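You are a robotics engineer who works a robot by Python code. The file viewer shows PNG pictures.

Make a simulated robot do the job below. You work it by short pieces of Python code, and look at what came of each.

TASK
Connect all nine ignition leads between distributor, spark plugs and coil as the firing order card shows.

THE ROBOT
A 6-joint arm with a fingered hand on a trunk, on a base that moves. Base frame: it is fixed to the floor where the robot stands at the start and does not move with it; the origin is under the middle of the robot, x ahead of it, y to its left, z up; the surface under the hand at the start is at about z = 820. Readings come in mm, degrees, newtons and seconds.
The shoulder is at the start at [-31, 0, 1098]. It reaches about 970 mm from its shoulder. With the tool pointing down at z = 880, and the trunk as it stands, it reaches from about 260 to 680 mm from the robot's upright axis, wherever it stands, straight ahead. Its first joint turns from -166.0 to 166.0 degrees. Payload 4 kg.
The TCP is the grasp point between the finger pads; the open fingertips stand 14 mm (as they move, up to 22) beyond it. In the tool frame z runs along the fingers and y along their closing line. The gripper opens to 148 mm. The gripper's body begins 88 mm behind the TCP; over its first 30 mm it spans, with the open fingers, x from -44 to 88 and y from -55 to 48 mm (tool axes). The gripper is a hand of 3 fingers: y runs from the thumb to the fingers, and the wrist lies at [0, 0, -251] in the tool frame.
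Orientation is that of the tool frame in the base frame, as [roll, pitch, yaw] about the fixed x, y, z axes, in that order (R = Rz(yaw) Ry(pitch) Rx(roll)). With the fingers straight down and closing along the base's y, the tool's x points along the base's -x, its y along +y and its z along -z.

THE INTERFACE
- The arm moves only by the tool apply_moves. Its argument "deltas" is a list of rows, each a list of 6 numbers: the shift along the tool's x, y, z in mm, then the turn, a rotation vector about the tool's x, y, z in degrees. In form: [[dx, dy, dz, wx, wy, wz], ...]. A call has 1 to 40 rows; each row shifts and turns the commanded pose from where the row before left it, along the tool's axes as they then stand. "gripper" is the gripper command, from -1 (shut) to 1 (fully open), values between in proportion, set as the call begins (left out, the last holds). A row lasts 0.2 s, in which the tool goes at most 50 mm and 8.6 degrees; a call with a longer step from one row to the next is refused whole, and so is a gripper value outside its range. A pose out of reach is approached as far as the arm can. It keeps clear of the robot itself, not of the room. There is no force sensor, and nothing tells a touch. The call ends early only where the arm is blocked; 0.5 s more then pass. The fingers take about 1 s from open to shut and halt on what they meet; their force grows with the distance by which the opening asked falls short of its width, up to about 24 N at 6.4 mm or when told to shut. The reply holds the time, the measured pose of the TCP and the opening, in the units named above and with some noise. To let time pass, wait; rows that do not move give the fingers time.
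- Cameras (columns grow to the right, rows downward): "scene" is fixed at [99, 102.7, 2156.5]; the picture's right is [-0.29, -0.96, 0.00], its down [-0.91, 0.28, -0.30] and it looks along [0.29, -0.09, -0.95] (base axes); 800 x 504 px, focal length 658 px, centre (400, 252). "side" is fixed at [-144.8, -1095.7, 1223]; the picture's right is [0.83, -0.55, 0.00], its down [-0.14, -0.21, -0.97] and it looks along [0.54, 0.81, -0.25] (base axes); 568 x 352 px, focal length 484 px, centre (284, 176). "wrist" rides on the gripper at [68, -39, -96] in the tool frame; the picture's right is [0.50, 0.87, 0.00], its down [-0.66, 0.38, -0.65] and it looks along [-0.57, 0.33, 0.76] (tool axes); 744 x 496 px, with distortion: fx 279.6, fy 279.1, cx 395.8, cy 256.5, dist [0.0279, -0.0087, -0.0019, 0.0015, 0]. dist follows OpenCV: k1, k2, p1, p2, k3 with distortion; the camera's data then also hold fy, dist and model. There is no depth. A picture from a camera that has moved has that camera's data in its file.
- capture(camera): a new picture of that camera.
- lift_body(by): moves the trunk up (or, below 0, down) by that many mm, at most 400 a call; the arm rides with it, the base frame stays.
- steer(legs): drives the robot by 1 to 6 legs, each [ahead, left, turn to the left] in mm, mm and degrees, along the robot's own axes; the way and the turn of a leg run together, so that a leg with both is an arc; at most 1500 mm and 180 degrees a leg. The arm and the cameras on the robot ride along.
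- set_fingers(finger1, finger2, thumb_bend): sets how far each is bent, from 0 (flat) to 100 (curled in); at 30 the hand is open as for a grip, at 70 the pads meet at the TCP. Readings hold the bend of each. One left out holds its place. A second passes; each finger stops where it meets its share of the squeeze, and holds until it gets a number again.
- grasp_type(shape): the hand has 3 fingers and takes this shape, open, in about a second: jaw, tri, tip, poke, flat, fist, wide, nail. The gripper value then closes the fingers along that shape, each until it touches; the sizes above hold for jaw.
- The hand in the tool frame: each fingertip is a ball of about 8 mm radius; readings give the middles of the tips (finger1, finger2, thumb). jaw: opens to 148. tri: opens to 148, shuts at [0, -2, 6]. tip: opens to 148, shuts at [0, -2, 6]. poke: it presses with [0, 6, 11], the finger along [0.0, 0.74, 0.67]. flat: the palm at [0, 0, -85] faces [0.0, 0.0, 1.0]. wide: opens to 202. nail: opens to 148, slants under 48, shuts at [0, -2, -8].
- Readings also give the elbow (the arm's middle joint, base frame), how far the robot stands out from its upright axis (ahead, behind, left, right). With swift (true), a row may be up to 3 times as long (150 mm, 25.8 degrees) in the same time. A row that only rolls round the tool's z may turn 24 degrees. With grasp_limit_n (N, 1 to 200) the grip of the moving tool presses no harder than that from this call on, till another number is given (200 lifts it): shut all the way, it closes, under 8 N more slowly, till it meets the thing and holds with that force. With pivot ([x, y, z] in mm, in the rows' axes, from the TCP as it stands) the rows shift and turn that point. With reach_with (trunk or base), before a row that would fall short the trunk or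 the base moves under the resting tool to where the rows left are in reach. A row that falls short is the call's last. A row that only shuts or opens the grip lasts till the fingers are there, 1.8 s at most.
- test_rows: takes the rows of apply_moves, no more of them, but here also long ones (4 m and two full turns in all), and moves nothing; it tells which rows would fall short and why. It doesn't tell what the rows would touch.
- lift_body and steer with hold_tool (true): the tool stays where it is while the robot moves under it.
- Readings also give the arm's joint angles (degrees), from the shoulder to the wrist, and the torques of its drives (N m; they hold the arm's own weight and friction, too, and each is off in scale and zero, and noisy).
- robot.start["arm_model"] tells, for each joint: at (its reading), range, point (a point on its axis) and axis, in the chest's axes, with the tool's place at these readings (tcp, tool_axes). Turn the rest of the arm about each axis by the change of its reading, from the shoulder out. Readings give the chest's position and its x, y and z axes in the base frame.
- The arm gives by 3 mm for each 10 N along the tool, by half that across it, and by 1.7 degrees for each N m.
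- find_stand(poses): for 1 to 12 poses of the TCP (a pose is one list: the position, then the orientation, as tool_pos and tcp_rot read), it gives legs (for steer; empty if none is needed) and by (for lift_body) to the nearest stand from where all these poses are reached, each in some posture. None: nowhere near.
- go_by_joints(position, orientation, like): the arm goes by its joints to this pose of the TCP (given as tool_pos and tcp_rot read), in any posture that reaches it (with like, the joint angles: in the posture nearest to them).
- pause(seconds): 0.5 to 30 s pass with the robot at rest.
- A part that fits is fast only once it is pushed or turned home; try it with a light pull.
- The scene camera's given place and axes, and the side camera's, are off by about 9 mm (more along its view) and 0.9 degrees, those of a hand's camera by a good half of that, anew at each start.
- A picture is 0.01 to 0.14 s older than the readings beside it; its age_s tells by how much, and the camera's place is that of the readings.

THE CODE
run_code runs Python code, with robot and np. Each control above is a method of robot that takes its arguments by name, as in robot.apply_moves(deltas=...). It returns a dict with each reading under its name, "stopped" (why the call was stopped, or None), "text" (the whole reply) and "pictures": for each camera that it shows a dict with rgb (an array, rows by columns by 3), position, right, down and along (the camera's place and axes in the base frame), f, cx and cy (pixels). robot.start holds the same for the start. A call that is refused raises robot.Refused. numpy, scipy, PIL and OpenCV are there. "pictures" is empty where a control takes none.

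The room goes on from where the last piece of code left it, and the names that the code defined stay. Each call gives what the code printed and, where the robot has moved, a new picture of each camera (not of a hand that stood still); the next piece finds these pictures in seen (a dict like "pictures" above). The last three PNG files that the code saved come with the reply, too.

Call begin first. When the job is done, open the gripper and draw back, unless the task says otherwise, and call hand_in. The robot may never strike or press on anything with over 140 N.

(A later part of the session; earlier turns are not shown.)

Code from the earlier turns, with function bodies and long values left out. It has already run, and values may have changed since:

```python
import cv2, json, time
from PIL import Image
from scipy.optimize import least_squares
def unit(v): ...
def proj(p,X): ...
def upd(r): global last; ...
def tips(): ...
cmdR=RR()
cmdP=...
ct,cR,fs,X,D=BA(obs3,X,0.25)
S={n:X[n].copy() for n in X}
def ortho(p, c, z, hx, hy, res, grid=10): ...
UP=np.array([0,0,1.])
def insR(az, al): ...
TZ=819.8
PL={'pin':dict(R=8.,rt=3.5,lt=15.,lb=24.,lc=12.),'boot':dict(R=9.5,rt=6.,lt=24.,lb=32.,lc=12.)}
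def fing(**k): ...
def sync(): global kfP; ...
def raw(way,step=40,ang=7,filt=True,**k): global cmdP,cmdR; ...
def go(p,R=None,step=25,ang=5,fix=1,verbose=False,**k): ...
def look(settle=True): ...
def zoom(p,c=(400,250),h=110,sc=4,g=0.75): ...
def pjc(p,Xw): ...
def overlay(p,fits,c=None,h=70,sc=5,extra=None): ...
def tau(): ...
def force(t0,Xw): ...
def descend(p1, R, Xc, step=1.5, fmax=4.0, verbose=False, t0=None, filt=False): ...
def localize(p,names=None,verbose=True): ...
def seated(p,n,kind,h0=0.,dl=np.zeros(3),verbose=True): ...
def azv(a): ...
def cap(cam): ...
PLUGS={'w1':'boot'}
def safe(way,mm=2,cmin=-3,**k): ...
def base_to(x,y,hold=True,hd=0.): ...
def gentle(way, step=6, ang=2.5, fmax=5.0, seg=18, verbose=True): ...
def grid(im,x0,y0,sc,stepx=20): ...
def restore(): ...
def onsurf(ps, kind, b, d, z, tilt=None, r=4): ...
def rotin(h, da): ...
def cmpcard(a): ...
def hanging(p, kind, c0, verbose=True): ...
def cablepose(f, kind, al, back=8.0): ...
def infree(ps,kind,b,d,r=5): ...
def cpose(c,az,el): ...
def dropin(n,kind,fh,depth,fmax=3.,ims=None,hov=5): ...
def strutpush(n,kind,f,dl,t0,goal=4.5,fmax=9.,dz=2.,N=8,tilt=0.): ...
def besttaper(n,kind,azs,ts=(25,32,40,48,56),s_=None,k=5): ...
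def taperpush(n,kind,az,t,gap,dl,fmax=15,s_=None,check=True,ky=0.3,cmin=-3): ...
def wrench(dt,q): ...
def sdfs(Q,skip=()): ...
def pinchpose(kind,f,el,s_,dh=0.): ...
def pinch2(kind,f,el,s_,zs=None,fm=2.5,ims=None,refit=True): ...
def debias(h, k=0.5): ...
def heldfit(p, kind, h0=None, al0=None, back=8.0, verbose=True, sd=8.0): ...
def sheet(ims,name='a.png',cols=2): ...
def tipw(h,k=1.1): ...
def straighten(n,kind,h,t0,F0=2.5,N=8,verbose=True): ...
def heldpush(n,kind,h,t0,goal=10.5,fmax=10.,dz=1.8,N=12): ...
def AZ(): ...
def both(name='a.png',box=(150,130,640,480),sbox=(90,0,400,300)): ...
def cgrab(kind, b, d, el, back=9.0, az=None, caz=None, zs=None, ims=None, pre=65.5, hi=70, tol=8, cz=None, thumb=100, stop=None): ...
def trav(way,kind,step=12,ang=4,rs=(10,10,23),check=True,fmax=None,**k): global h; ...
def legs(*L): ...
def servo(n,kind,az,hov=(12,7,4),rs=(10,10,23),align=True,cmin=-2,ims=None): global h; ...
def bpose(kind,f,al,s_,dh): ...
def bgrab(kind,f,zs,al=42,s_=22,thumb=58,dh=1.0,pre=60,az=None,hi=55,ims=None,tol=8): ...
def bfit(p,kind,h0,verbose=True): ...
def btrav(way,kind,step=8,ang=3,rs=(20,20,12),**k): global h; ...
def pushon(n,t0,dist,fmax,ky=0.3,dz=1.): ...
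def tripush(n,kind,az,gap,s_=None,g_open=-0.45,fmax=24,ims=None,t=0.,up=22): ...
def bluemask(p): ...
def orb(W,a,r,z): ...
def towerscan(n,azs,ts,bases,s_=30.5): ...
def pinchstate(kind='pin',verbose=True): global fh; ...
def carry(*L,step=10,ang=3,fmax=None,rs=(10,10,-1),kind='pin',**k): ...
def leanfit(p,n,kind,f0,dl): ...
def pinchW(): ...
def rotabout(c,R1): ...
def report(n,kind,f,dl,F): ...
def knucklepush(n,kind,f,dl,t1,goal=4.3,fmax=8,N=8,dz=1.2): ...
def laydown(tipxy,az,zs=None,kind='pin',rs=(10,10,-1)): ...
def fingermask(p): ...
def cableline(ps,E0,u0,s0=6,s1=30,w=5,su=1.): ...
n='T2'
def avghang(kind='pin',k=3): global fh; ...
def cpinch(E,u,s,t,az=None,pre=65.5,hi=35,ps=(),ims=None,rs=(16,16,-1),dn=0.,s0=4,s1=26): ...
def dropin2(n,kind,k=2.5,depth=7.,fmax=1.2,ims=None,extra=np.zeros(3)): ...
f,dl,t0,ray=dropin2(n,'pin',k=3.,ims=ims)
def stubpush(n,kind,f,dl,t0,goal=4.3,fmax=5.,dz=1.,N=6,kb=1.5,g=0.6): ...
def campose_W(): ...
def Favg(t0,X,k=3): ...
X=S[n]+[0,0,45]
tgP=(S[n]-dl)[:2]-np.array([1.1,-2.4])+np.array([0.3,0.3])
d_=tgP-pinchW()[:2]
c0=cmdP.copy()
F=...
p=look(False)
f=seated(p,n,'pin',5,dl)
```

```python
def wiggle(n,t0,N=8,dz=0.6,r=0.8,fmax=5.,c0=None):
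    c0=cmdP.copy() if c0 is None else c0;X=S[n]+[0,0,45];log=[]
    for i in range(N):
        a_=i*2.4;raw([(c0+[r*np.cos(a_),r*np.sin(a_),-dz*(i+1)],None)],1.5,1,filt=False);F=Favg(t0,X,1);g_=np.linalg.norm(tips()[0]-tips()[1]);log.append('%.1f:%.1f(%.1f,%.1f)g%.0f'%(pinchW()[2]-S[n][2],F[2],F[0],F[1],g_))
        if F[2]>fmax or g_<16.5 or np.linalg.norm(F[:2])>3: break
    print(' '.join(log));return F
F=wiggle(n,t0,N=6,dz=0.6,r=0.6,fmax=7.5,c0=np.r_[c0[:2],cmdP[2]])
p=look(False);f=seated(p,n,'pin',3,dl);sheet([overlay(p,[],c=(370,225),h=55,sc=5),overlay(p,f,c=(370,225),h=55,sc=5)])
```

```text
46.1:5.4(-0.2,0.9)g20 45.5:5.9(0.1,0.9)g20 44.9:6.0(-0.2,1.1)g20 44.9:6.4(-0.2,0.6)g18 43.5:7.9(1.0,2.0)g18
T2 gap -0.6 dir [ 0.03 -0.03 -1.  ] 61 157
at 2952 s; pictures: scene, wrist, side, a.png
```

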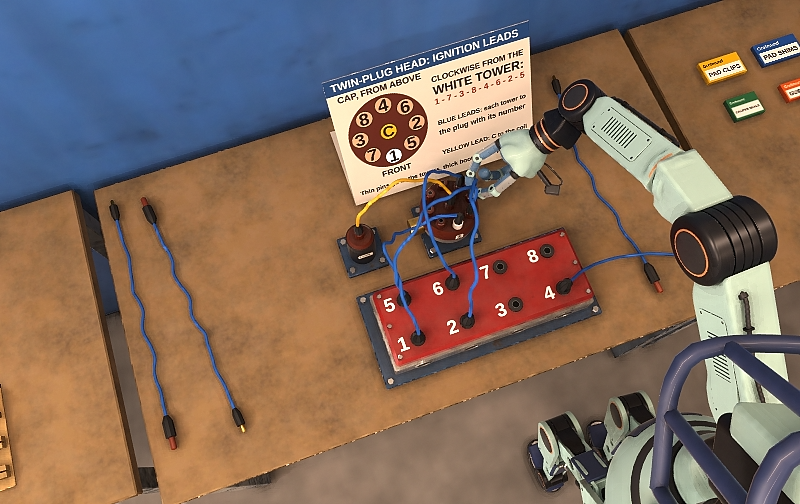

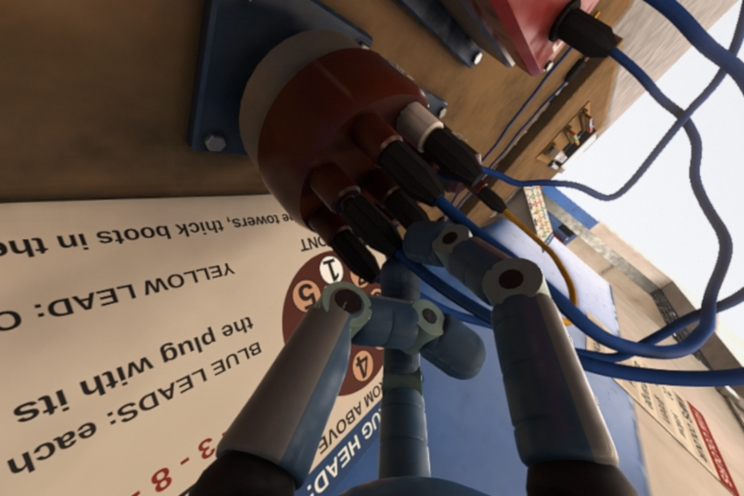

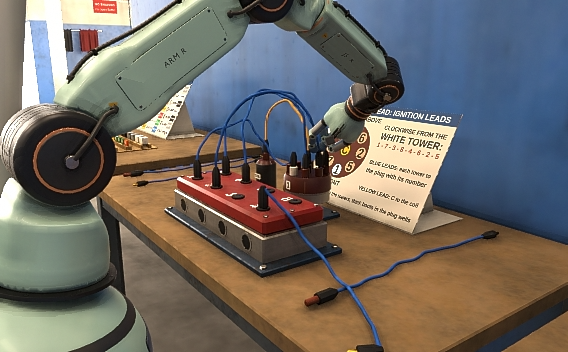

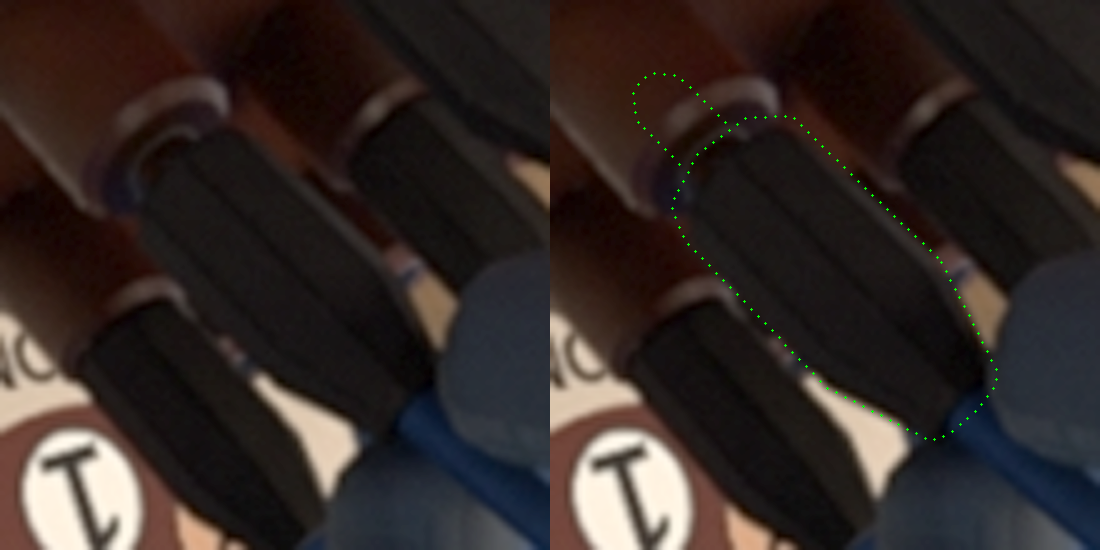

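```python
raw([(cmdP+[0,-0.5,2.2],None)],1,1,filt=False);fing(finger1=65,finger2=65);sync()
p=look();f=seated(p,n,'pin',4,dl);ims=[overlay(p,f,c=(375,228),h=55,sc=5)];gap=f['b'][2]-(S[n]-dl)[2];assert gap<6.5 and f['n']>50
p=taperpush(n,'pin',273,50,4.,dl,fmax=16);ims.append(overlay(p,[],c=(385,245),h=55,sc=5));sheet(ims)
```

```text
bend [65.0, 65.0, 100.0] tips [[14.8, 9.4, 5.9], [-15.0, 8.3, 6.2], [-0.3, 28.5, -38.7]]
T2 gap 3.3 dir [ 0.02 -0.02 -1.  ] 80 155
{'q': [-4.0, 41.0, 0.0, 75.0, 55.0, 68.0, -118.0], 'margin': 46.7, 'err': 0.0, 'jump': 3.1, 'clear': [(5.9, 'plug T6', 'finger'), (6.0, 'plug T5', 'finger'), (21.1, 'towers', 'finger')]}
bend [64.0, 68.0, 100.0] tips [[14.3, 5.8, 9.6], [-9.2, 5.5, 7.6], [-0.6, 28.0, -37.9]]
1.5:7.5 3.0:8.2 4.5:7.2 6.0:6.1 7.5:6.8 9.0:9.0 10.5:11.4 12.0:9.0 13.5:7.2 15.0:8.6 16.5:10.1 18.0:10.7 19.5:12.1 21.0:12.9 22.5:14.2 24.0:13.3 25.5:6.6 [0.19 0.05 6.56] lat [ 0.77 -3.    0.  ] [[14.3, 9.0, 11.1], [-11.0, 0.3, 7.2], [-0.3, 28.1, -37.5]]
at 2969 s; pictures: scene, wrist, side, a.png
```

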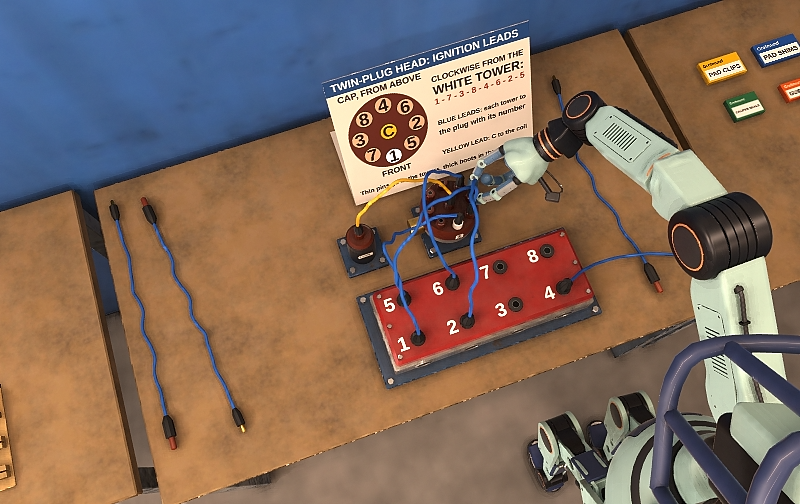

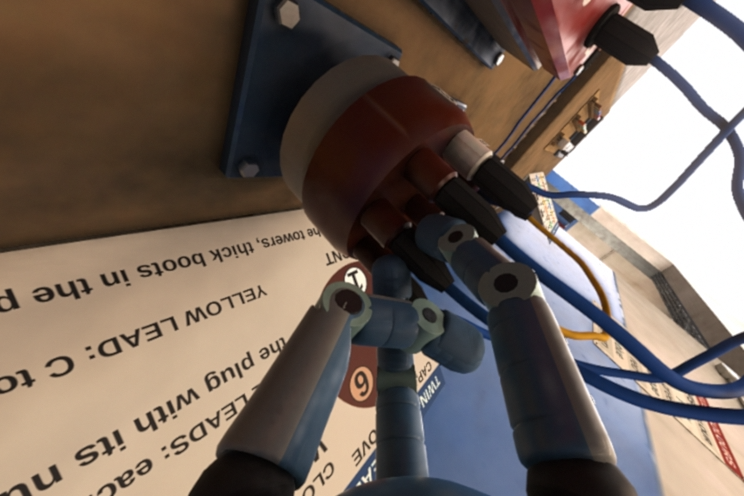

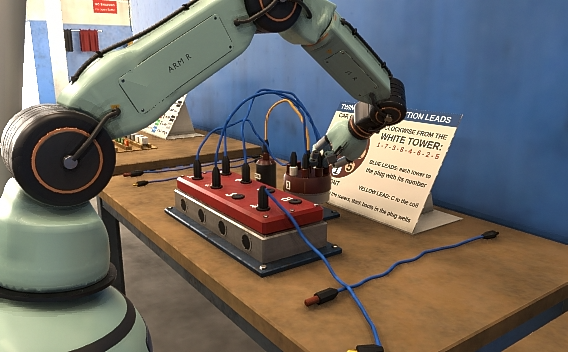

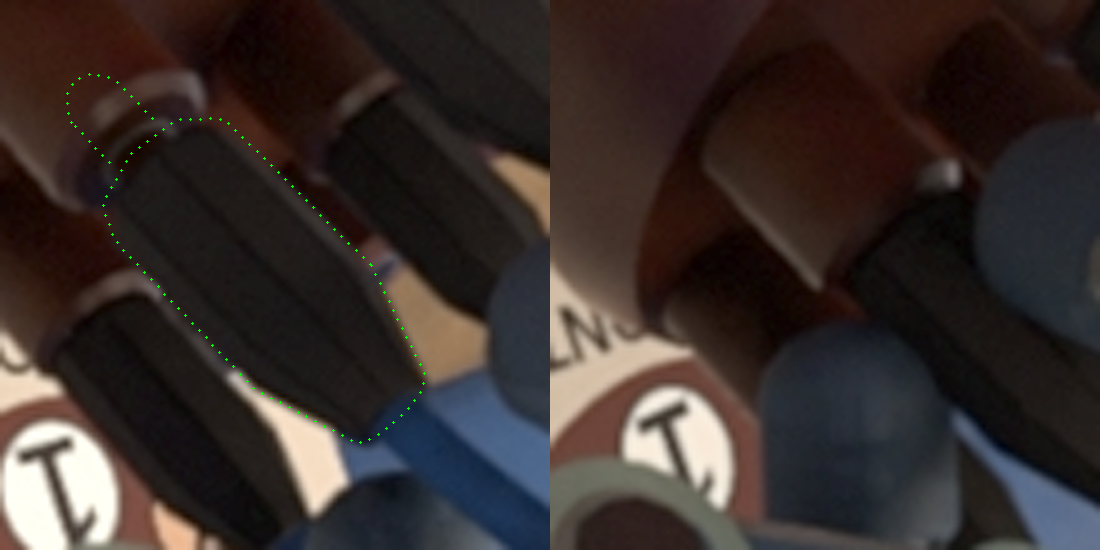

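```python
raw([(cmdP+[0,0,1.5],None)],1.5,1,filt=False);fing(finger1=62.5,finger2=62.5);sync();PLUGS[n]='pin'
print(gentle([(cmdP+azv(273)*22+[0,0,4],None),(cmdP+azv(273)*45+[0,0,22],None)],step=3,seg=8,fmax=4))
go(cmdP+[8,-3,5],None,step=2,fix=1);p=look();dl=localize(p);fs=[seated(p,k,'pin',0,dl) for k in ('T2','T5','T1')]
Image.fromarray(overlay(p,fs,c=pjc(p,S['T5'][None]+[10,0,15])[0],h=85,sc=5)).save('a.png')
```

```text
bend [60.0, 62.0, 99.0] tips [[25.5, 10.8, 4.6], [-20.2, 8.4, 6.5], [-0.3, 28.1, -37.5]]
felt [0.8, 0.7, 0.5, 0.5, 0.4, 0.0, 0.8]
True
rings [] -> true minus believed [0. 0. 0.]
T2 gap -0.0 dir [ 0.01 -0.01 -1.  ] 43 127
T5 gap 0.0 dir [ 0.04 -0.02 -1.  ] 62 137
T1 gap 0.2 dir [-0.   -0.02 -1.  ] 66 127
at 2980 s; pictures: scene, wrist, side, a.png
```

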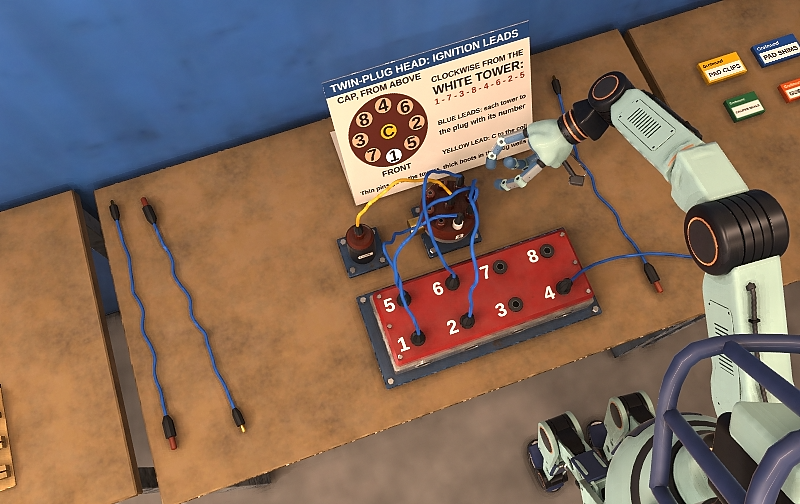

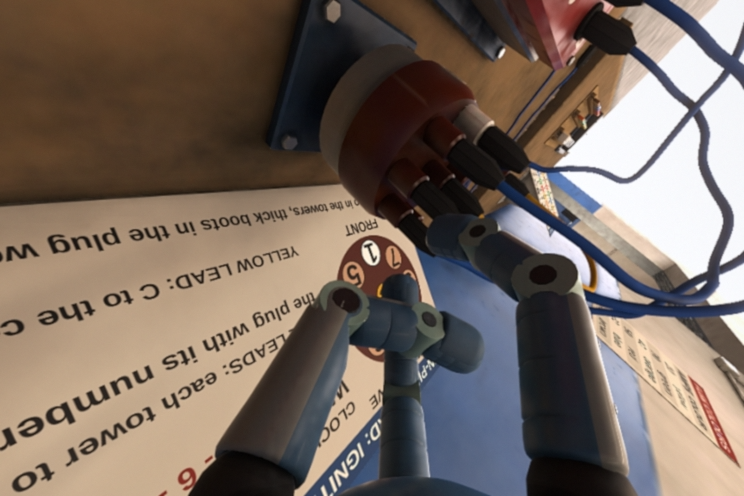

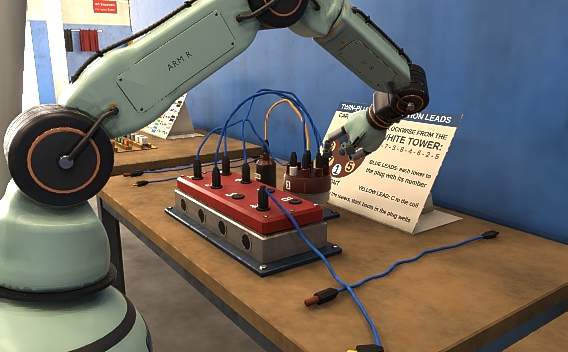

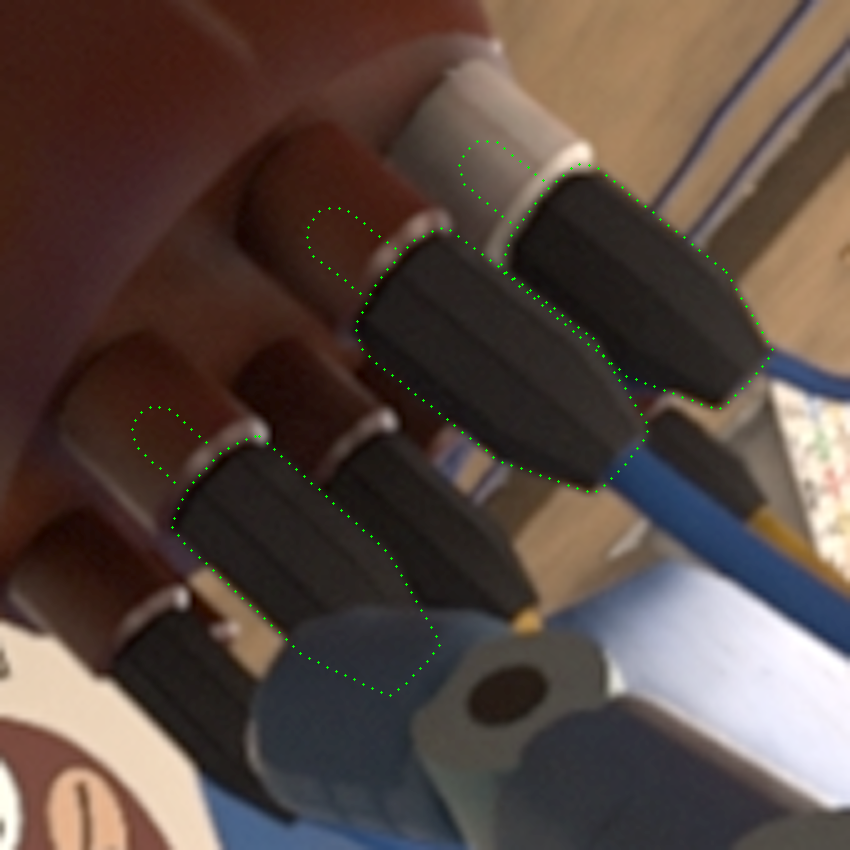

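```python
print(gentle(legs((cmdP+azv(275)*50+[0,0,40],275,38),((500,-380,1130),275,10)),step=10,seg=30,fmax=4,verbose=False))
base_to(-150,-560,hold=False);print(cmdP)
print([(j.get('range')) for j in robot.start['arm_model']['joints']] if 'joints' in robot.start['arm_model'] else robot.start['arm_model'])
towerscan('T4',(40,55,70,85,100),(0,15,30),[(0,-200),(0,-100),(0,0),(0,100)])
a=cap('scene');b=cap('side')
A_=grid(cv2.resize(a['rgb'][155:365,340:560],None,fx=4,fy=4,interpolation=cv2.INTER_CUBIC),340,155,4)
B_=grid(cv2.resize(b['rgb'][75:215,185:345],None,fx=6,fy=6,interpolation=cv2.INTER_CUBIC),185,75,6)
Image.fromarray(np.hstack([A_,B_])).save('a.png')
```

```text
True
base [-151.9, -559.2, -0.3] None []
[ 368.41 -521.7  1130.6 ]
{'at': [-2.34, -8.13, 0.0, 111.97, -0.39, 67.29, -87.54], 'range': [[-164.0, 164.0], [-84.0, 118.0], [0.0, 0.0], [2.0, 147.0], [-164.0, 164.0], [-115.0, 115.0], [-172.0, 172.0]], 'point': [[30.0, 0.0, -167.5], [30.0, 0.0, 0.0], [14.1, -0.6, 111.2], [14.7, -0.6, 376.0], [131.1, 4.1, 386.5], [359.1, 13.4, 330.3], [369.9, 13.4, 261.1]], 'axis': [[0.0, 0.0, -1.0], [-0.0408, 0.9992, 0.0], [0.0, 0.0, 0.0], [-0.0408, 0.9992, 0.0], [0.9702, 0.0396, -0.2392], [-0.0424, 0.9991, -0.0066], [0.1543, 0.0, -0.988]], 'slides': [False, False, False, False, False, False, False], 'tcp': [397.8, 13.4, 82.6], 'tool_axes': [[-0.988, 0.0, -0.1543], [0.0, 1.0, 0.0], [0.1543, 0.0, -0.988]]}
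40 t0 7 plug T6/finger m44@0,0 | t15 12 plug T6/finger m26@0,0 | t30 13 plug T6/finger m-1@0,100
55 t0 3 plug TC/finger m47@0,-100 | t15 9 plug TC/finger m32@0,0 | t30 15 plug TC/finger m17@0,0
70 t0 0 plug TC/finger m47@0,-100 | t15 4 plug TC/finger m39@0,0 | t30 8 plug TC/finger m34@0,100
85 t0 3 plug TC/finger m47@0,-100 | t15 3 plug TC/finger m46@0,100 | t30 4 plug TC/finger m48@0,100
100 t0 7 plug T6/finger m47@0,-100 | t15 6 plug TC/finger m53@0,100 | t30 4 plug TC/finger m60@0,100
at 2990 s; pictures: scene, wrist, side, a.png
```

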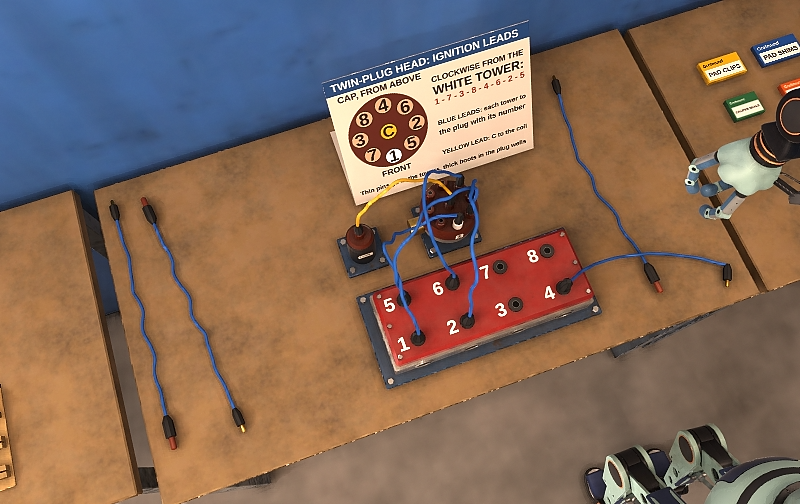

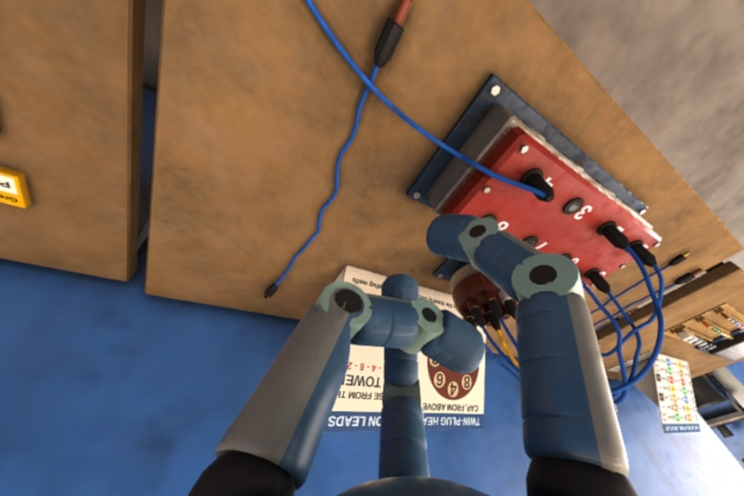

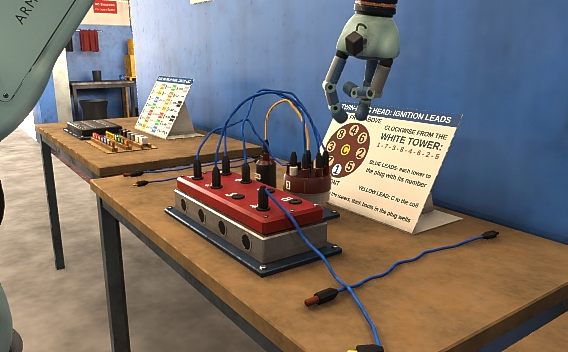

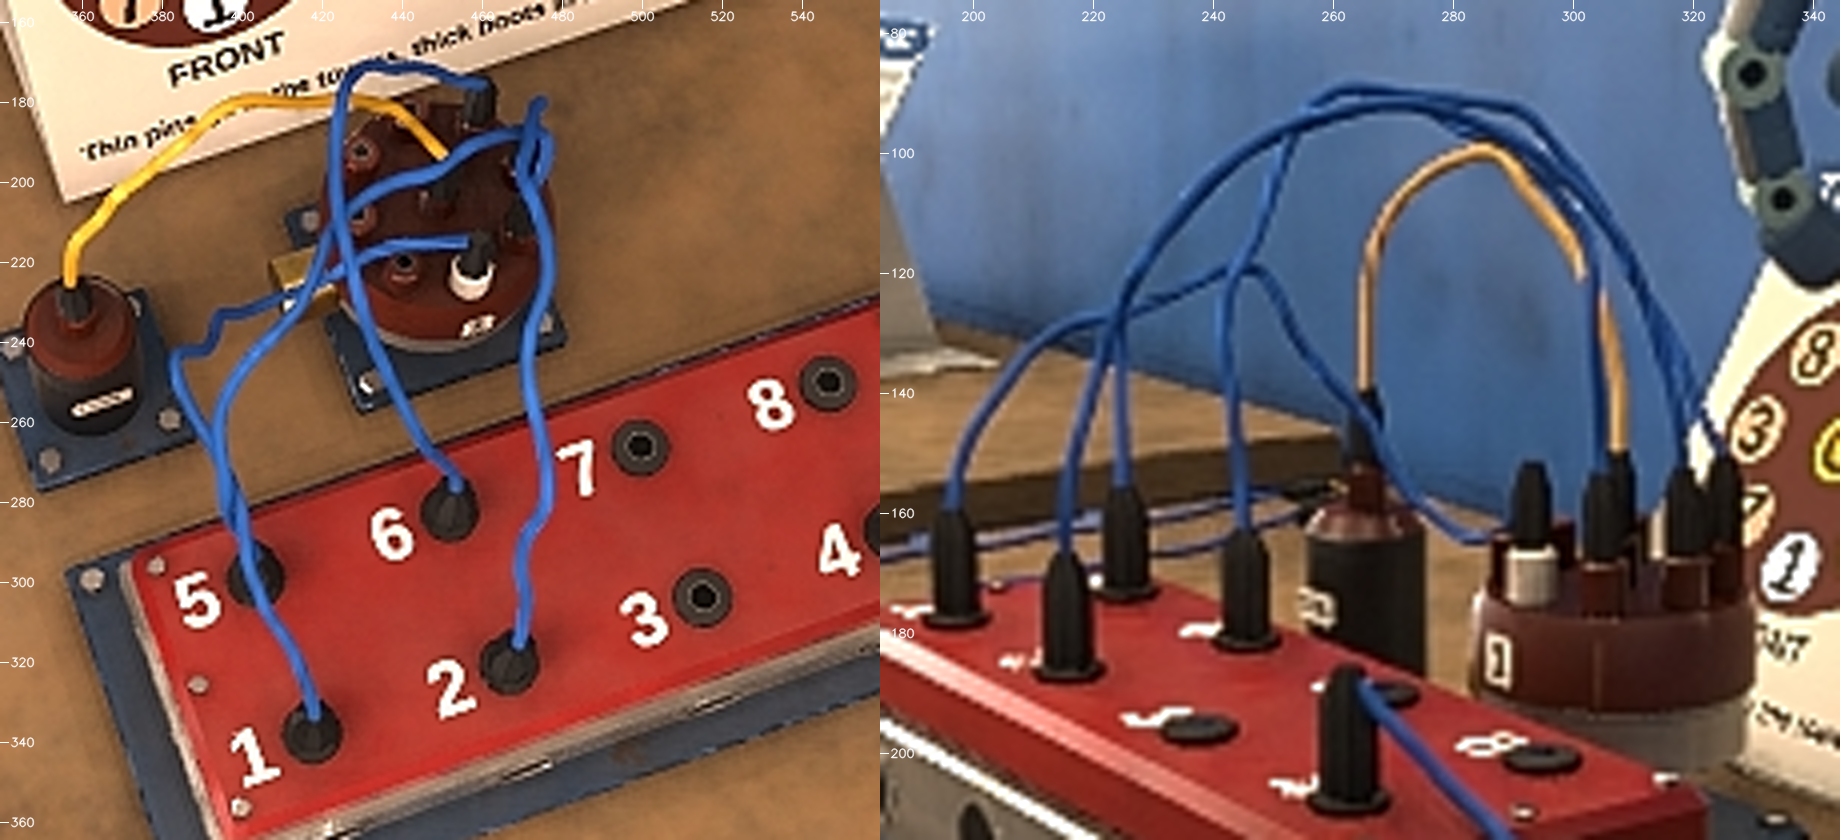

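```python
def pl_s(L): return np.array([(340+x/4,155+y/4) for x,y in L])-0.375
def pl_d(L): return np.array([(185+(x-880)/6,75+y/6) for x,y in L])-0.42
TR={'2':(pl_s([(520,650),(525,560),(545,505),(540,420),(527,350),(548,260),(540,210),(522,170),(535,120),(542,100),(535,175)]),pl_d([(1068,555),(1080,440),(1105,350),(1135,275),(1200,190),(1280,130),(1350,107),(1410,103),(1470,118),(1530,160),(1580,205),(1640,300),(1675,400),(1685,470)]),'w2','T2'),
'6':(pl_s([(457,485),(415,425),(380,345),(352,270),(338,190),(343,100),(355,70),(390,65),(440,72),(480,85)]),pl_d([(1243,535),(1230,430),(1228,320),(1245,250),(1270,200),(1290,135),(1320,100),(1355,90),(1450,98),(1520,108),(1560,150),(1610,230),(1660,330),(1720,455)]),'w6','T6'),
'5':(pl_s([(250,570),(222,480),(220,410),(250,360),(300,305),(330,245),(355,205),(420,180),(470,145),(520,128),(545,135),(543,170),(520,210)]),pl_d([(1123,490),(1118,330),(1135,275),(1200,190),(1290,125),(1320,95),(1355,88),(1420,93),(1540,165),(1590,220),(1600,330),(1602,475)]),'w5','T5'),
'1':(pl_s([(317,720),(295,650),(255,580),(235,500),(205,430),(175,360),(210,345),(222,318),(290,295),(345,270),(390,245),(465,240)]),pl_d([(955,510),(975,430),(1020,360),(1070,322),(1160,300),(1240,268),(1275,285),(1320,360),(1375,430),(1420,500),(1470,540),(1500,535),(1530,470)]),'w1','T1'),
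'Y':(pl_s([(70,285),(78,235),(130,180),(180,135),(230,102),(320,103),(390,107),(420,130),(445,157),(437,175)]),pl_d([(1367,390),(1365,270),(1385,215),(1440,165),(1485,148),(1520,172),(1580,265),(1610,340),(1620,450)]),'K','TC')}
def d2poly(U,Pl):
    A,B=Pl[:-1],Pl[1:];D_=B-A;t=np.clip(((U[:,None]-A)*D_).sum(-1)/(D_*D_).sum(-1),0,1);return np.linalg.norm(U[:,None]-(A+t[...,None]*D_),axis=-1).min(1)
def fitarch(a,b,ps,pd,n0,n1,N=20,hh=170):
    top=lambda n:S[n]+[0,0,44 if n[0]=='w' else 36];A,B=top(n0),top(n1);s=np.linspace(0,1,N+1)[1:-1]
    X0=A+(B-A)*((1-np.cos(np.pi*s))/2)[:,None]+UP*hh*np.sin(np.pi*s)[:,None]
    def res(x):
        X=np.vstack([A,x.reshape(-1,3),B]);l=np.linalg.norm(np.diff(X,axis=0),axis=1);Ua,Ub=proj(a,X),proj(b,X)
        return np.r_[d2poly(Ua,ps),d2poly(Ub,pd),d2poly(ps,Ua),d2poly(pd,Ub),(l-l.mean())/2,(np.diff(X,2,axis=0)/6).ravel()]
    r=least_squares(res,X0.ravel(),loss='soft_l1');X=np.vstack([A,r.x.reshape(-1,3),B]);return X
ARCH={}
for k,(ps,pd,n0,n1) in TR.items():
    ARCH[k]=fitarch(a,b,ps,pd,n0,n1,hh=80 if k=='1' else 160);X=ARCH[k];print(k,'len %.0f'%np.linalg.norm(np.diff(X,axis=0),axis=1).sum(),X[::2].round().astype(int).tolist())
```

```text
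2 len 440 [[320, -97, 969], [328, -97, 1012], [341, -100, 1053], [361, -110, 1091], [393, -113, 1119], [430, -128, 1136], [471, -139, 1132], [505, -155, 1108], [529, -167, 1074], [545, -178, 1034], [554, -182, 991]]
6 len 494 [[400, -94, 969], [400, -83, 1017], [412, -69, 1063], [437, -60, 1105], [472, -56, 1136], [519, -68, 1132], [556, -89, 1111], [555, -129, 1081], [568, -141, 1047], [597, -124, 1012], [584, -168, 991]]
5 len 451 [[396, 6, 969], [400, 14, 1013], [411, 18, 1056], [436, 7, 1091], [454, -26, 1117], [479, -57, 1138], [493, -98, 1131], [509, -137, 1113], [517, -165, 1080], [519, -171, 1036], [522, -170, 991]]
1 len 438 [[316, 3, 969], [335, 5, 1008], [367, 15, 1034], [408, 14, 1045], [450, 19, 1053], [479, 8, 1036], [500, -9, 1001], [515, -32, 966], [525, -68, 944], [525, -105, 967], [508, -140, 991]]
Y len 326 [[544, 52, 991], [543, 49, 1023], [542, 43, 1055], [545, 23, 1080], [553, -3, 1098], [560, -33, 1106], [556, -63, 1095], [556, -89, 1074], [561, -109, 1049], [559, -124, 1020], [552, -138, 991]]
at 2990 s; pictures: none, as the robot has not moved
```

```python
ARCH['6'][12:20]=np.array([[548,-90,1115],[558,-106,1098],[565,-120,1080],[570,-132,1060],[574,-142,1043],[578,-151,1026],[581,-158,1012],[583,-164,1000]])
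fing(finger1=55,finger2=55)
way=legs(((310,-625,1000),260,0),((300,-635,890),250,0));print(safe(way,rs=(31,31,-1)))
for w in way: go(*w,step=15,ang=5,fix=0)
go(cmdP-[0,0,2],None,fix=1);p1=look();Image.fromarray(ortho(p1,(300,-625),828,65,80,0.2)).save('a.png')
```

```text
bend [55.0, 55.0, 100.0] tips [[31.7, 18.1, 6.1], [-31.2, 17.3, 6.4], [-0.3, 28.1, -37.5]]
{'q': [9.0, 26.0, 0.0, 107.0, 2.0, 39.0, -81.0], 'margin': 39.6, 'err': 0.0, 'jump': 4.2, 'clear': [(56.2, 'table', 'finger'), (219.9, 'head', 'finger'), (246.1, 'plug w4', 'finger')]}
at 2998 s; pictures: scene, wrist, side, a.png
```

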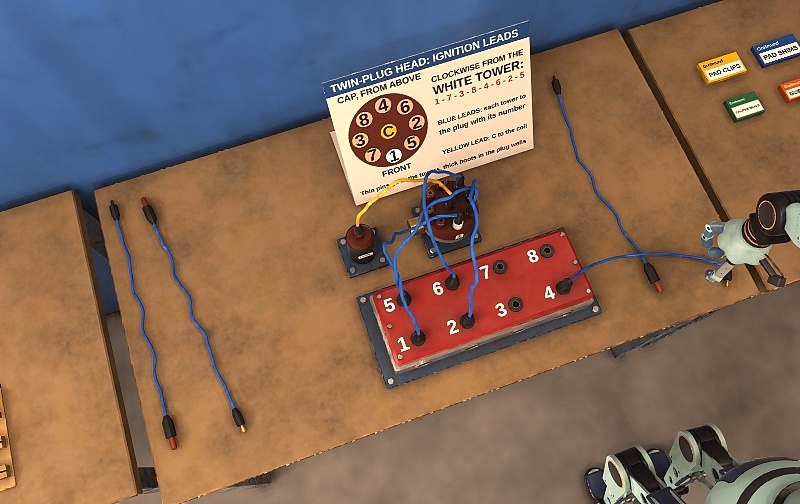

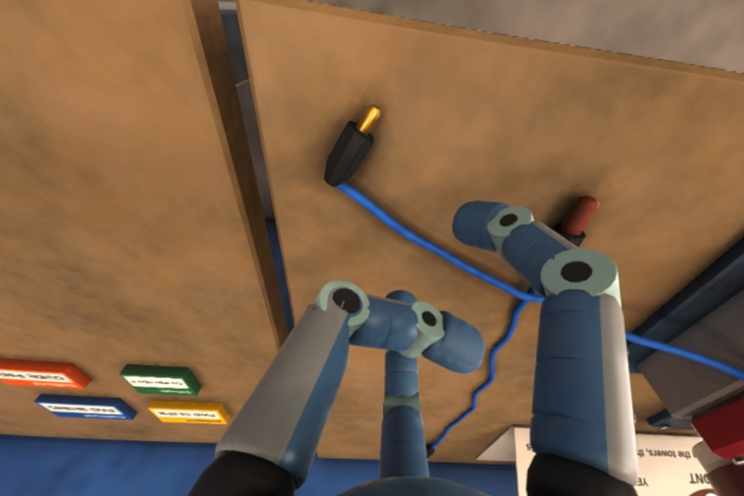

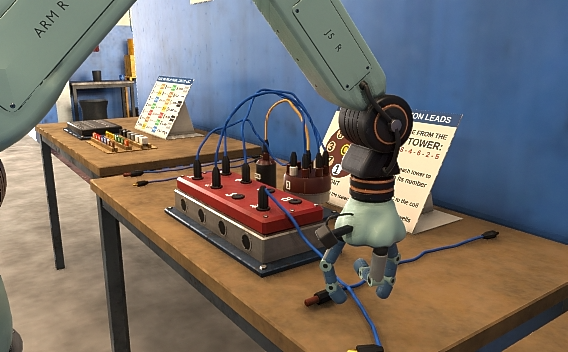

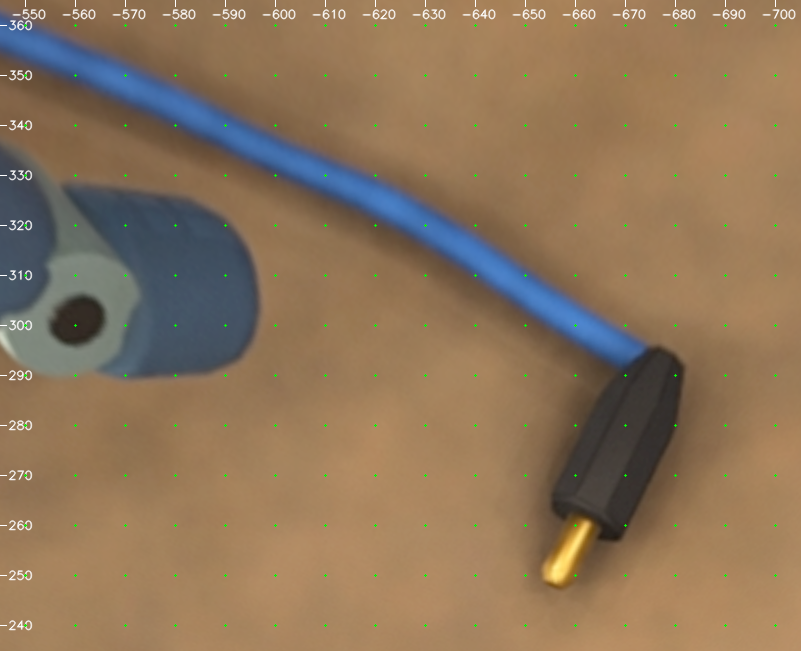

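```python
R1=insR(285,-5);way=legs(((300,-655,872),285,-5));print(safe(way,rs=(31,31,-1)))
for w in way: go(*w,step=6,ang=4,fix=0)
go(cmdP-[0,0,2],None,fix=1);p2=look()
f=onsurf([p1,p2],'pin',(261,-662,827.5),azv(156),TZ,0,r=2);E0=f['b']-f['d']*34;print(E0)
E,u=cableline([p1,p2],E0,unit(azv(60)+UP*0.02),s0=8,s1=40,w=5)
sheet([overlay(q_,f,c=pjc(q_,E[None]+u*15)[0],h=65,sc=4,extra=E+np.arange(0,44,4.)[:,None]*u) for q_ in (p1,p2)],cols=2)
```

```text
{'q': [9.0, 27.0, 0.0, 109.0, -6.0, 34.0, -109.0], 'margin': 38.4, 'err': 0.0, 'jump': 7.3, 'clear': [(36.9, 'table', 'finger'), (225.8, 'head', 'finger'), (290.2, 'plug w4', 'finger')]}
fit [ 260.7  -661.62  827.76] [-0.9   0.44  0.  ] az 154.0 tilt 0.1 roll -9 278 335 0.29
[ 291.25 -676.55  827.68]
cable: E [ 290.52 -676.12  827.49] u [ 0.55  0.84 -0.01] az to plug 236.9 rise -0.6 obs [17, 17] rms 0.20
at 3002 s; pictures: scene, wrist, side, a.png
```

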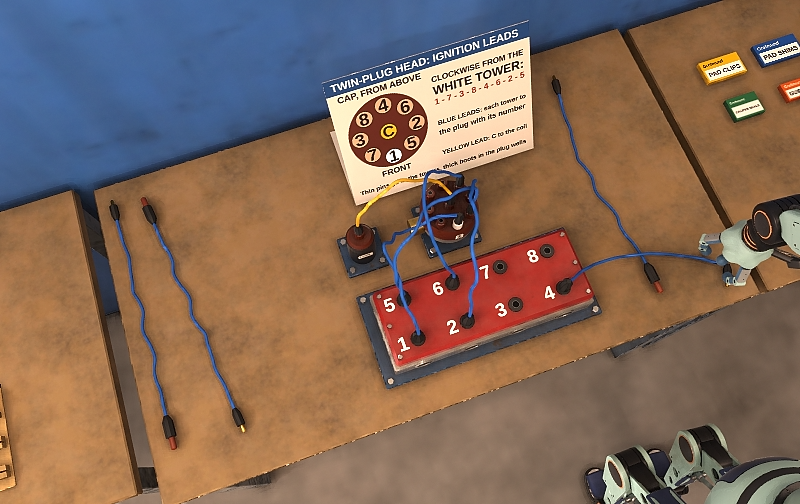

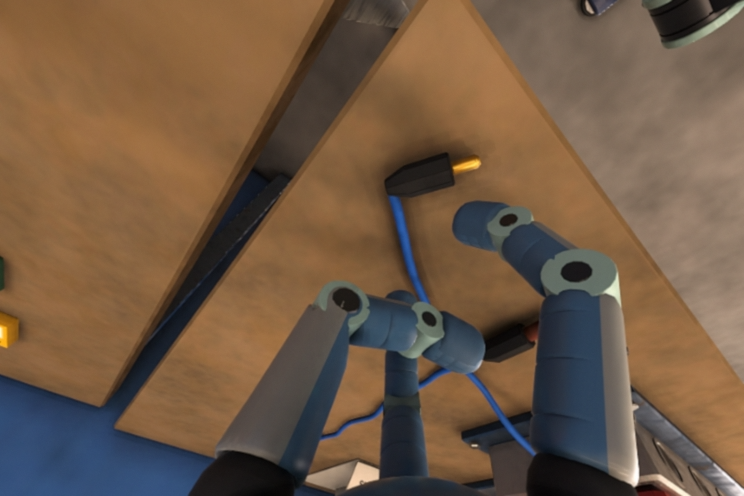

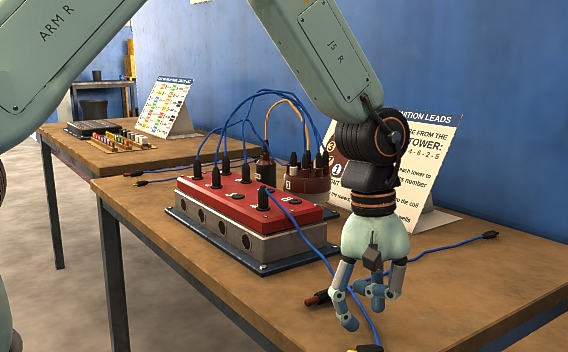

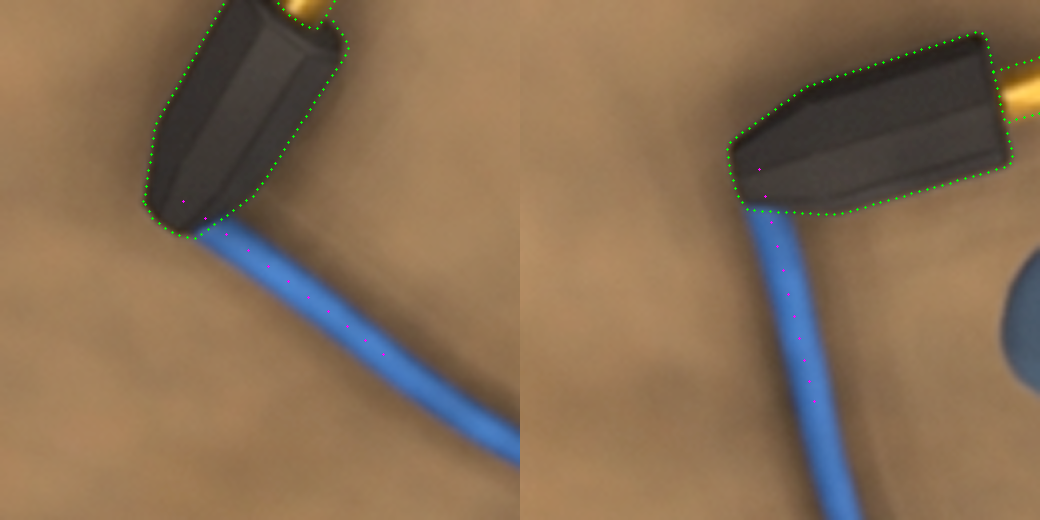

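```python
ims=[];E_=E.copy();E_[2]=max(E[2],TZ+9.3);E2,u2=cpinch(E,u,25,-12,ps=[p1,p2],ims=ims,hi=28,dn=1.8,s0=8,s1=36)
go(cmdP+[0,0,20],None,step=3,fix=0);go(cmdP+[8,12,50],None,step=6,fix=0);upd(robot.pause(seconds=1))
p=look();fh=hanging(p,'pin',pinchW()-u2*23);fh['eT']=cmdR.T@(fh['end']-cmdP);ims.append(overlay(p,fh,c=(380,235),h=55,sc=4))
assert fh['n']>55
carry(((420,-645,905),265,-10),((520,-630,905),292,-10));upd(robot.pause(seconds=1));p,g=pinchstate();sheet(ims)
```

```text
bend [65.0, 64.0, 100.0] tips [[15.7, 9.0, 5.5], [-16.2, 8.4, 6.0], [-0.3, 28.1, -37.5]]
{'q': [6.0, 35.0, 0.0, 101.0, -15.0, 41.0, -51.0], 'margin': 38.8, 'err': 0.0, 'jump': 7.9, 'clear': [(0.4, 'table', 'finger'), (216.2, 'head', 'finger'), (262.0, 'plug w4', 'wrist')]}
cable: E [ 290.62 -676.19  827.13] u [ 0.54  0.84 -0.01] az to plug 237.0 rise -0.7 obs [15, 15, 8] rms 0.24
down False [-0.33 -0.59  1.98] left 1.1
bend [68.0, 67.0, 100.0] tips [[9.4, 5.4, 7.7], [-11.0, 5.7, 7.8], [-0.4, 28.1, -40.9]]
gap 20.4
hang: tip [ 301.15 -652.53  847.47] d [-0.  0. -1.] end [ 301.34 -652.68  897.77] end-pinch [-12.19 -10.45   0.7 ] 20 94 0.13
Traceback (most recent call last):
  File "code279", line 4, in <module>
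    assert fh['n']>55
           ^^^^^^^^^^
AssertionError
at 3022 s; pictures: scene, wrist, side
```

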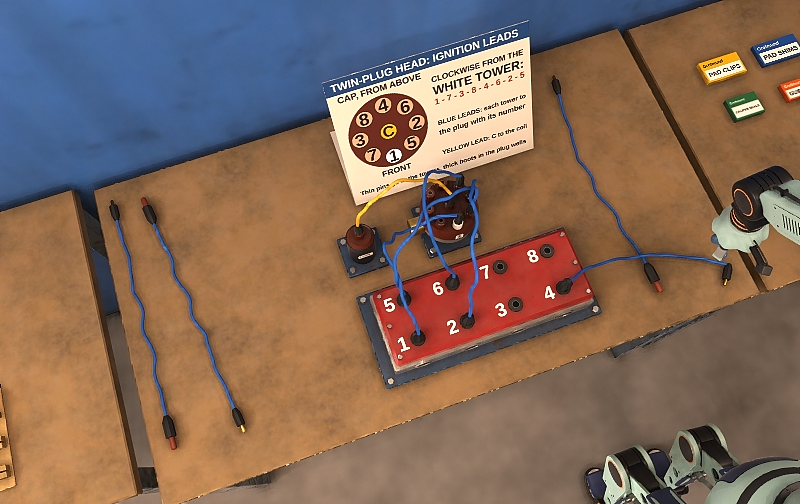

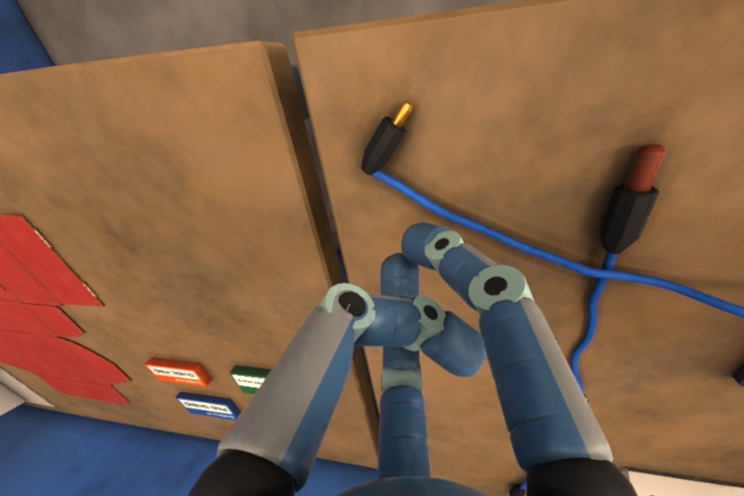

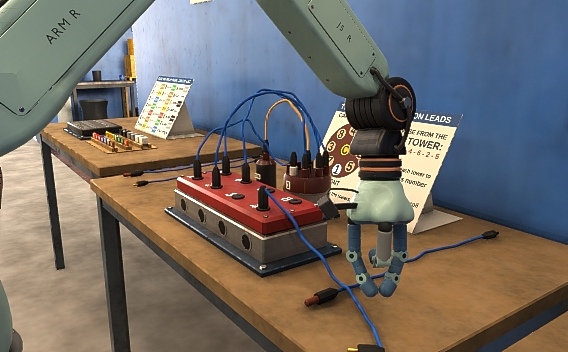

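```python
def cpinch(E,u,s,t,az=None,pre=65.5,hi=35,ps=(),ims=None,rs=(16,16,-1),dn=0.,s0=4,s1=26,zs=None,tol=4):
    caz=np.degrees(np.arctan2(-u[1],-u[0]))%360;az=caz if az is None else az;zs=TZ if zs is None else zs
    def pose(E,u):
        R=insR(az,t);nn=unit(np.cross(R[:,0],u));nn*=np.sign(nn@(-R[:,1]-R[:,2]));c=E+u*s+nn*dn;c[2]=max(c[2],zs+8.2+4.6*max(0,np.sin(np.radians(-t))));return c-R@np.array([0,4.2,6.]),R
    pp,Rp=pose(E,u);fing(finger1=pre,finger2=pre)
    way=legs((pp+[0,0,hi],az,t),(pp+[0,0,18],az,t));print(safe(way+[(pp,Rp)],rs=rs,cmin=-1))
    assert gentle(way,step=8,ang=4,seg=25,fmax=3.5,verbose=False);go(pp+[0,0,14],Rp,step=2,fix=1);p=look()
    E2,u2=cableline(list(ps)+[p],E,u,s0=s0,s1=s1,w=4,su=3)
    if ims is not None: ims.append(overlay(p,[],c=pjc(p,E2[None])[0],h=55,sc=4,extra=E2+np.arange(0,40,4.)[:,None]*u2))
    assert np.linalg.norm(E2+u2*s-E-u*s)<tol
    pp,Rp=pose(E2,u2);go(pp+[0,0,9],Rp,step=2,fix=0);go(pp+[0,0,7],Rp,step=2,fix=0);t0=tau()
    ok,F=descend(pp,Rp,pp,step=0.9,fmax=1.3,t0=t0);print('down',ok,F,'left %.1f'%(cmdP[2]-pp[2]))
    if cmdP[2]-pp[2]>3.: raise RuntimeError('stopped high')
    if F[2]>0.7: raw([(cmdP+[0,0,np.clip(F[2]*0.3+0.25,0.4,1.2)],Rp)],1,1,filt=False);print(force(t0,pp))
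    fing(finger1=72,finger2=72);T=tips();print('gap %.1f'%np.linalg.norm(T[0]-T[1]),force(t0,pp));return E2,u2
p1=look(False);fing(finger1=55,finger2=55);go(np.array([300,-655,872.]),insR(280,-5),step=6,ang=4,fix=1);p2=look()
f=onsurf([p1,p2],'pin',(261,-662,827.5),azv(154),TZ,0,r=3);E0=f['b']-f['d']*34;print(E0)
E,u=cableline([p1,p2],E0,u,s0=8,s1=40,w=5)
ims=[];E2,u2=cpinch(E,u,22,-3,ps=[p1,p2],ims=ims,hi=28,dn=0.5,s0=8,s1=36,pre=66)
go(cmdP+[0,0,6],None,step=1,fix=0);p=look();print(tips());ims.append(zoom(p,(390,240),55,4));sheet(ims)
```

```text
bend [57.0, 57.0, 100.0] tips [[28.1, 16.0, 5.5], [-27.8, 15.9, 6.6], [0.2, 27.7, -37.6]]
fit [ 263.6  -659.57  828.26] [-0.81  0.59  0.02] az 143.8 tilt 1.1 roll -8 257 314 0.32
[ 291.02 -679.66  827.59]
cable: E [ 291.06 -679.78  824.48] u [ 0.54  0.84 -0.07] az to plug 237.1 rise -4.3 obs [17, 17] rms 0.51
bend [66.0, 66.0, 100.0] tips [[14.3, 7.2, 5.5], [-14.5, 8.1, 6.3], [0.2, 27.7, -37.6]]
{'q': [11.0, 33.0, 0.0, 105.0, -2.0, 34.0, -66.0], 'margin': 39.2, 'err': 0.0, 'jump': 6.3, 'clear': [(0.2, 'table', 'finger'), (228.6, 'head', 'finger'), (297.6, 'plug w4', 'wrist')]}
cable: E [ 290.71 -679.26  827.85] u [ 0.53  0.84 -0.11] az to plug 237.5 rise -6.3 obs [13, 15, 7] rms 0.48
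down False [-0.44  0.04  1.84] left 1.8
[ 0.16 -0.03  0.93]
bend [70.0, 69.0, 100.0] tips [[8.7, 2.3, 4.9], [-8.7, 5.4, 6.0], [0.6, 27.8, -41.2]]
gap 17.7 [-0.04 -0.25  0.5 ]
[[  8.7   2.3   4.9]
 [ -8.7   5.4   6. ]
 [  0.   27.4 -41.7]]
at 3044 s; pictures: scene, wrist, side, a.png
```

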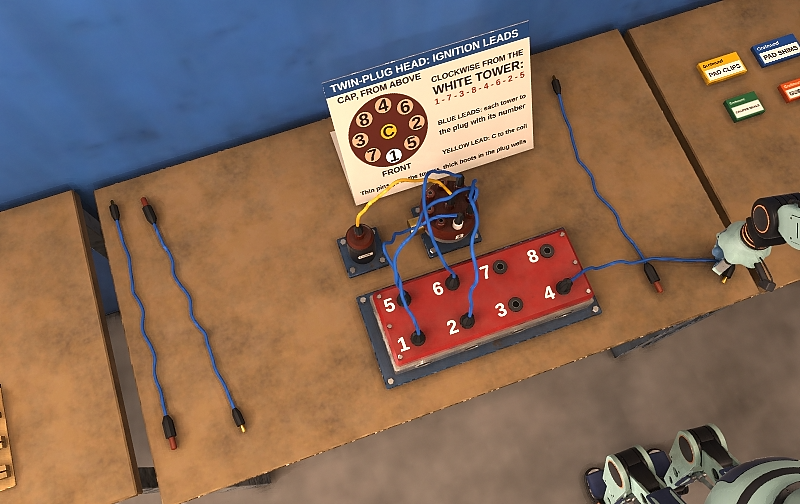

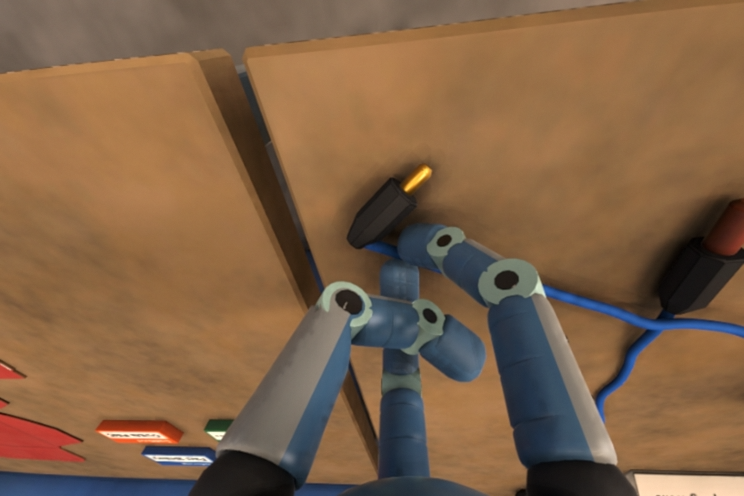

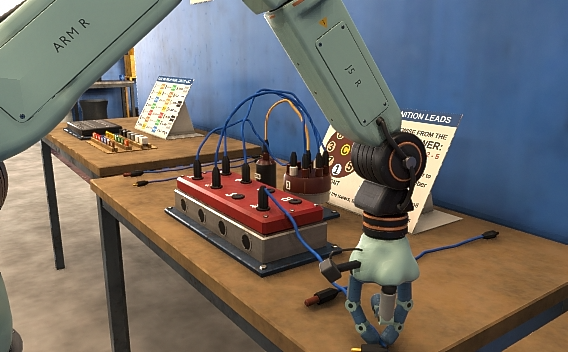

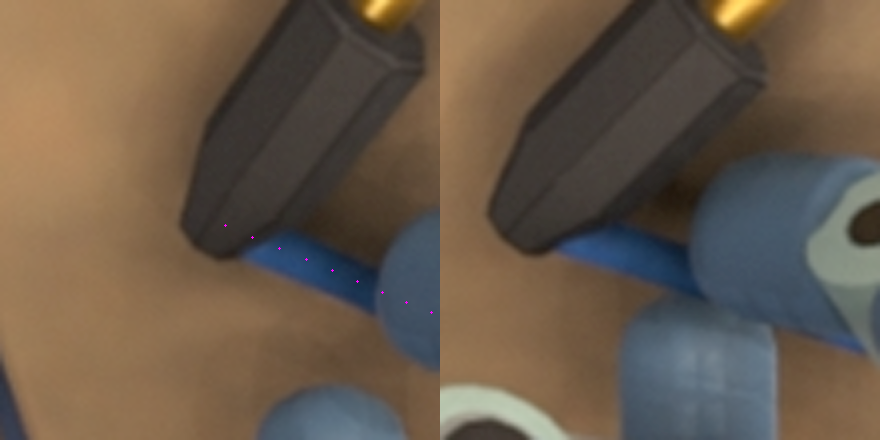

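```python
c0=cmdP.copy()
for d_ in (20,45,70): go(c0+azv(48)*d_+[0,0,-2],None,step=4,fix=0);print(tips()[:2].round(1).tolist())
go(cmdP-[0,0,2],None,step=1,fix=0);fing(finger1=60,finger2=60);go(cmdP+[-12,-14,32],None,step=4,fix=1)
p1=look();Image.fromarray(ortho(p1,(325,-640),828,60,75,0.2)).save('a.png')
```

```text
[[8.7, 2.3, 4.9], [-9.2, 4.0, 5.9]]
[[8.7, 2.3, 4.9], [-9.2, 4.0, 5.9]]
[[8.7, 2.3, 4.9], [-9.2, 4.0, 5.9]]
bend [61.0, 60.0, 100.0] tips [[22.2, 13.7, 4.6], [-23.6, 12.6, 5.3], [-0.4, 27.7, -39.2]]
at 3055 s; pictures: scene, wrist, side, a.png
```

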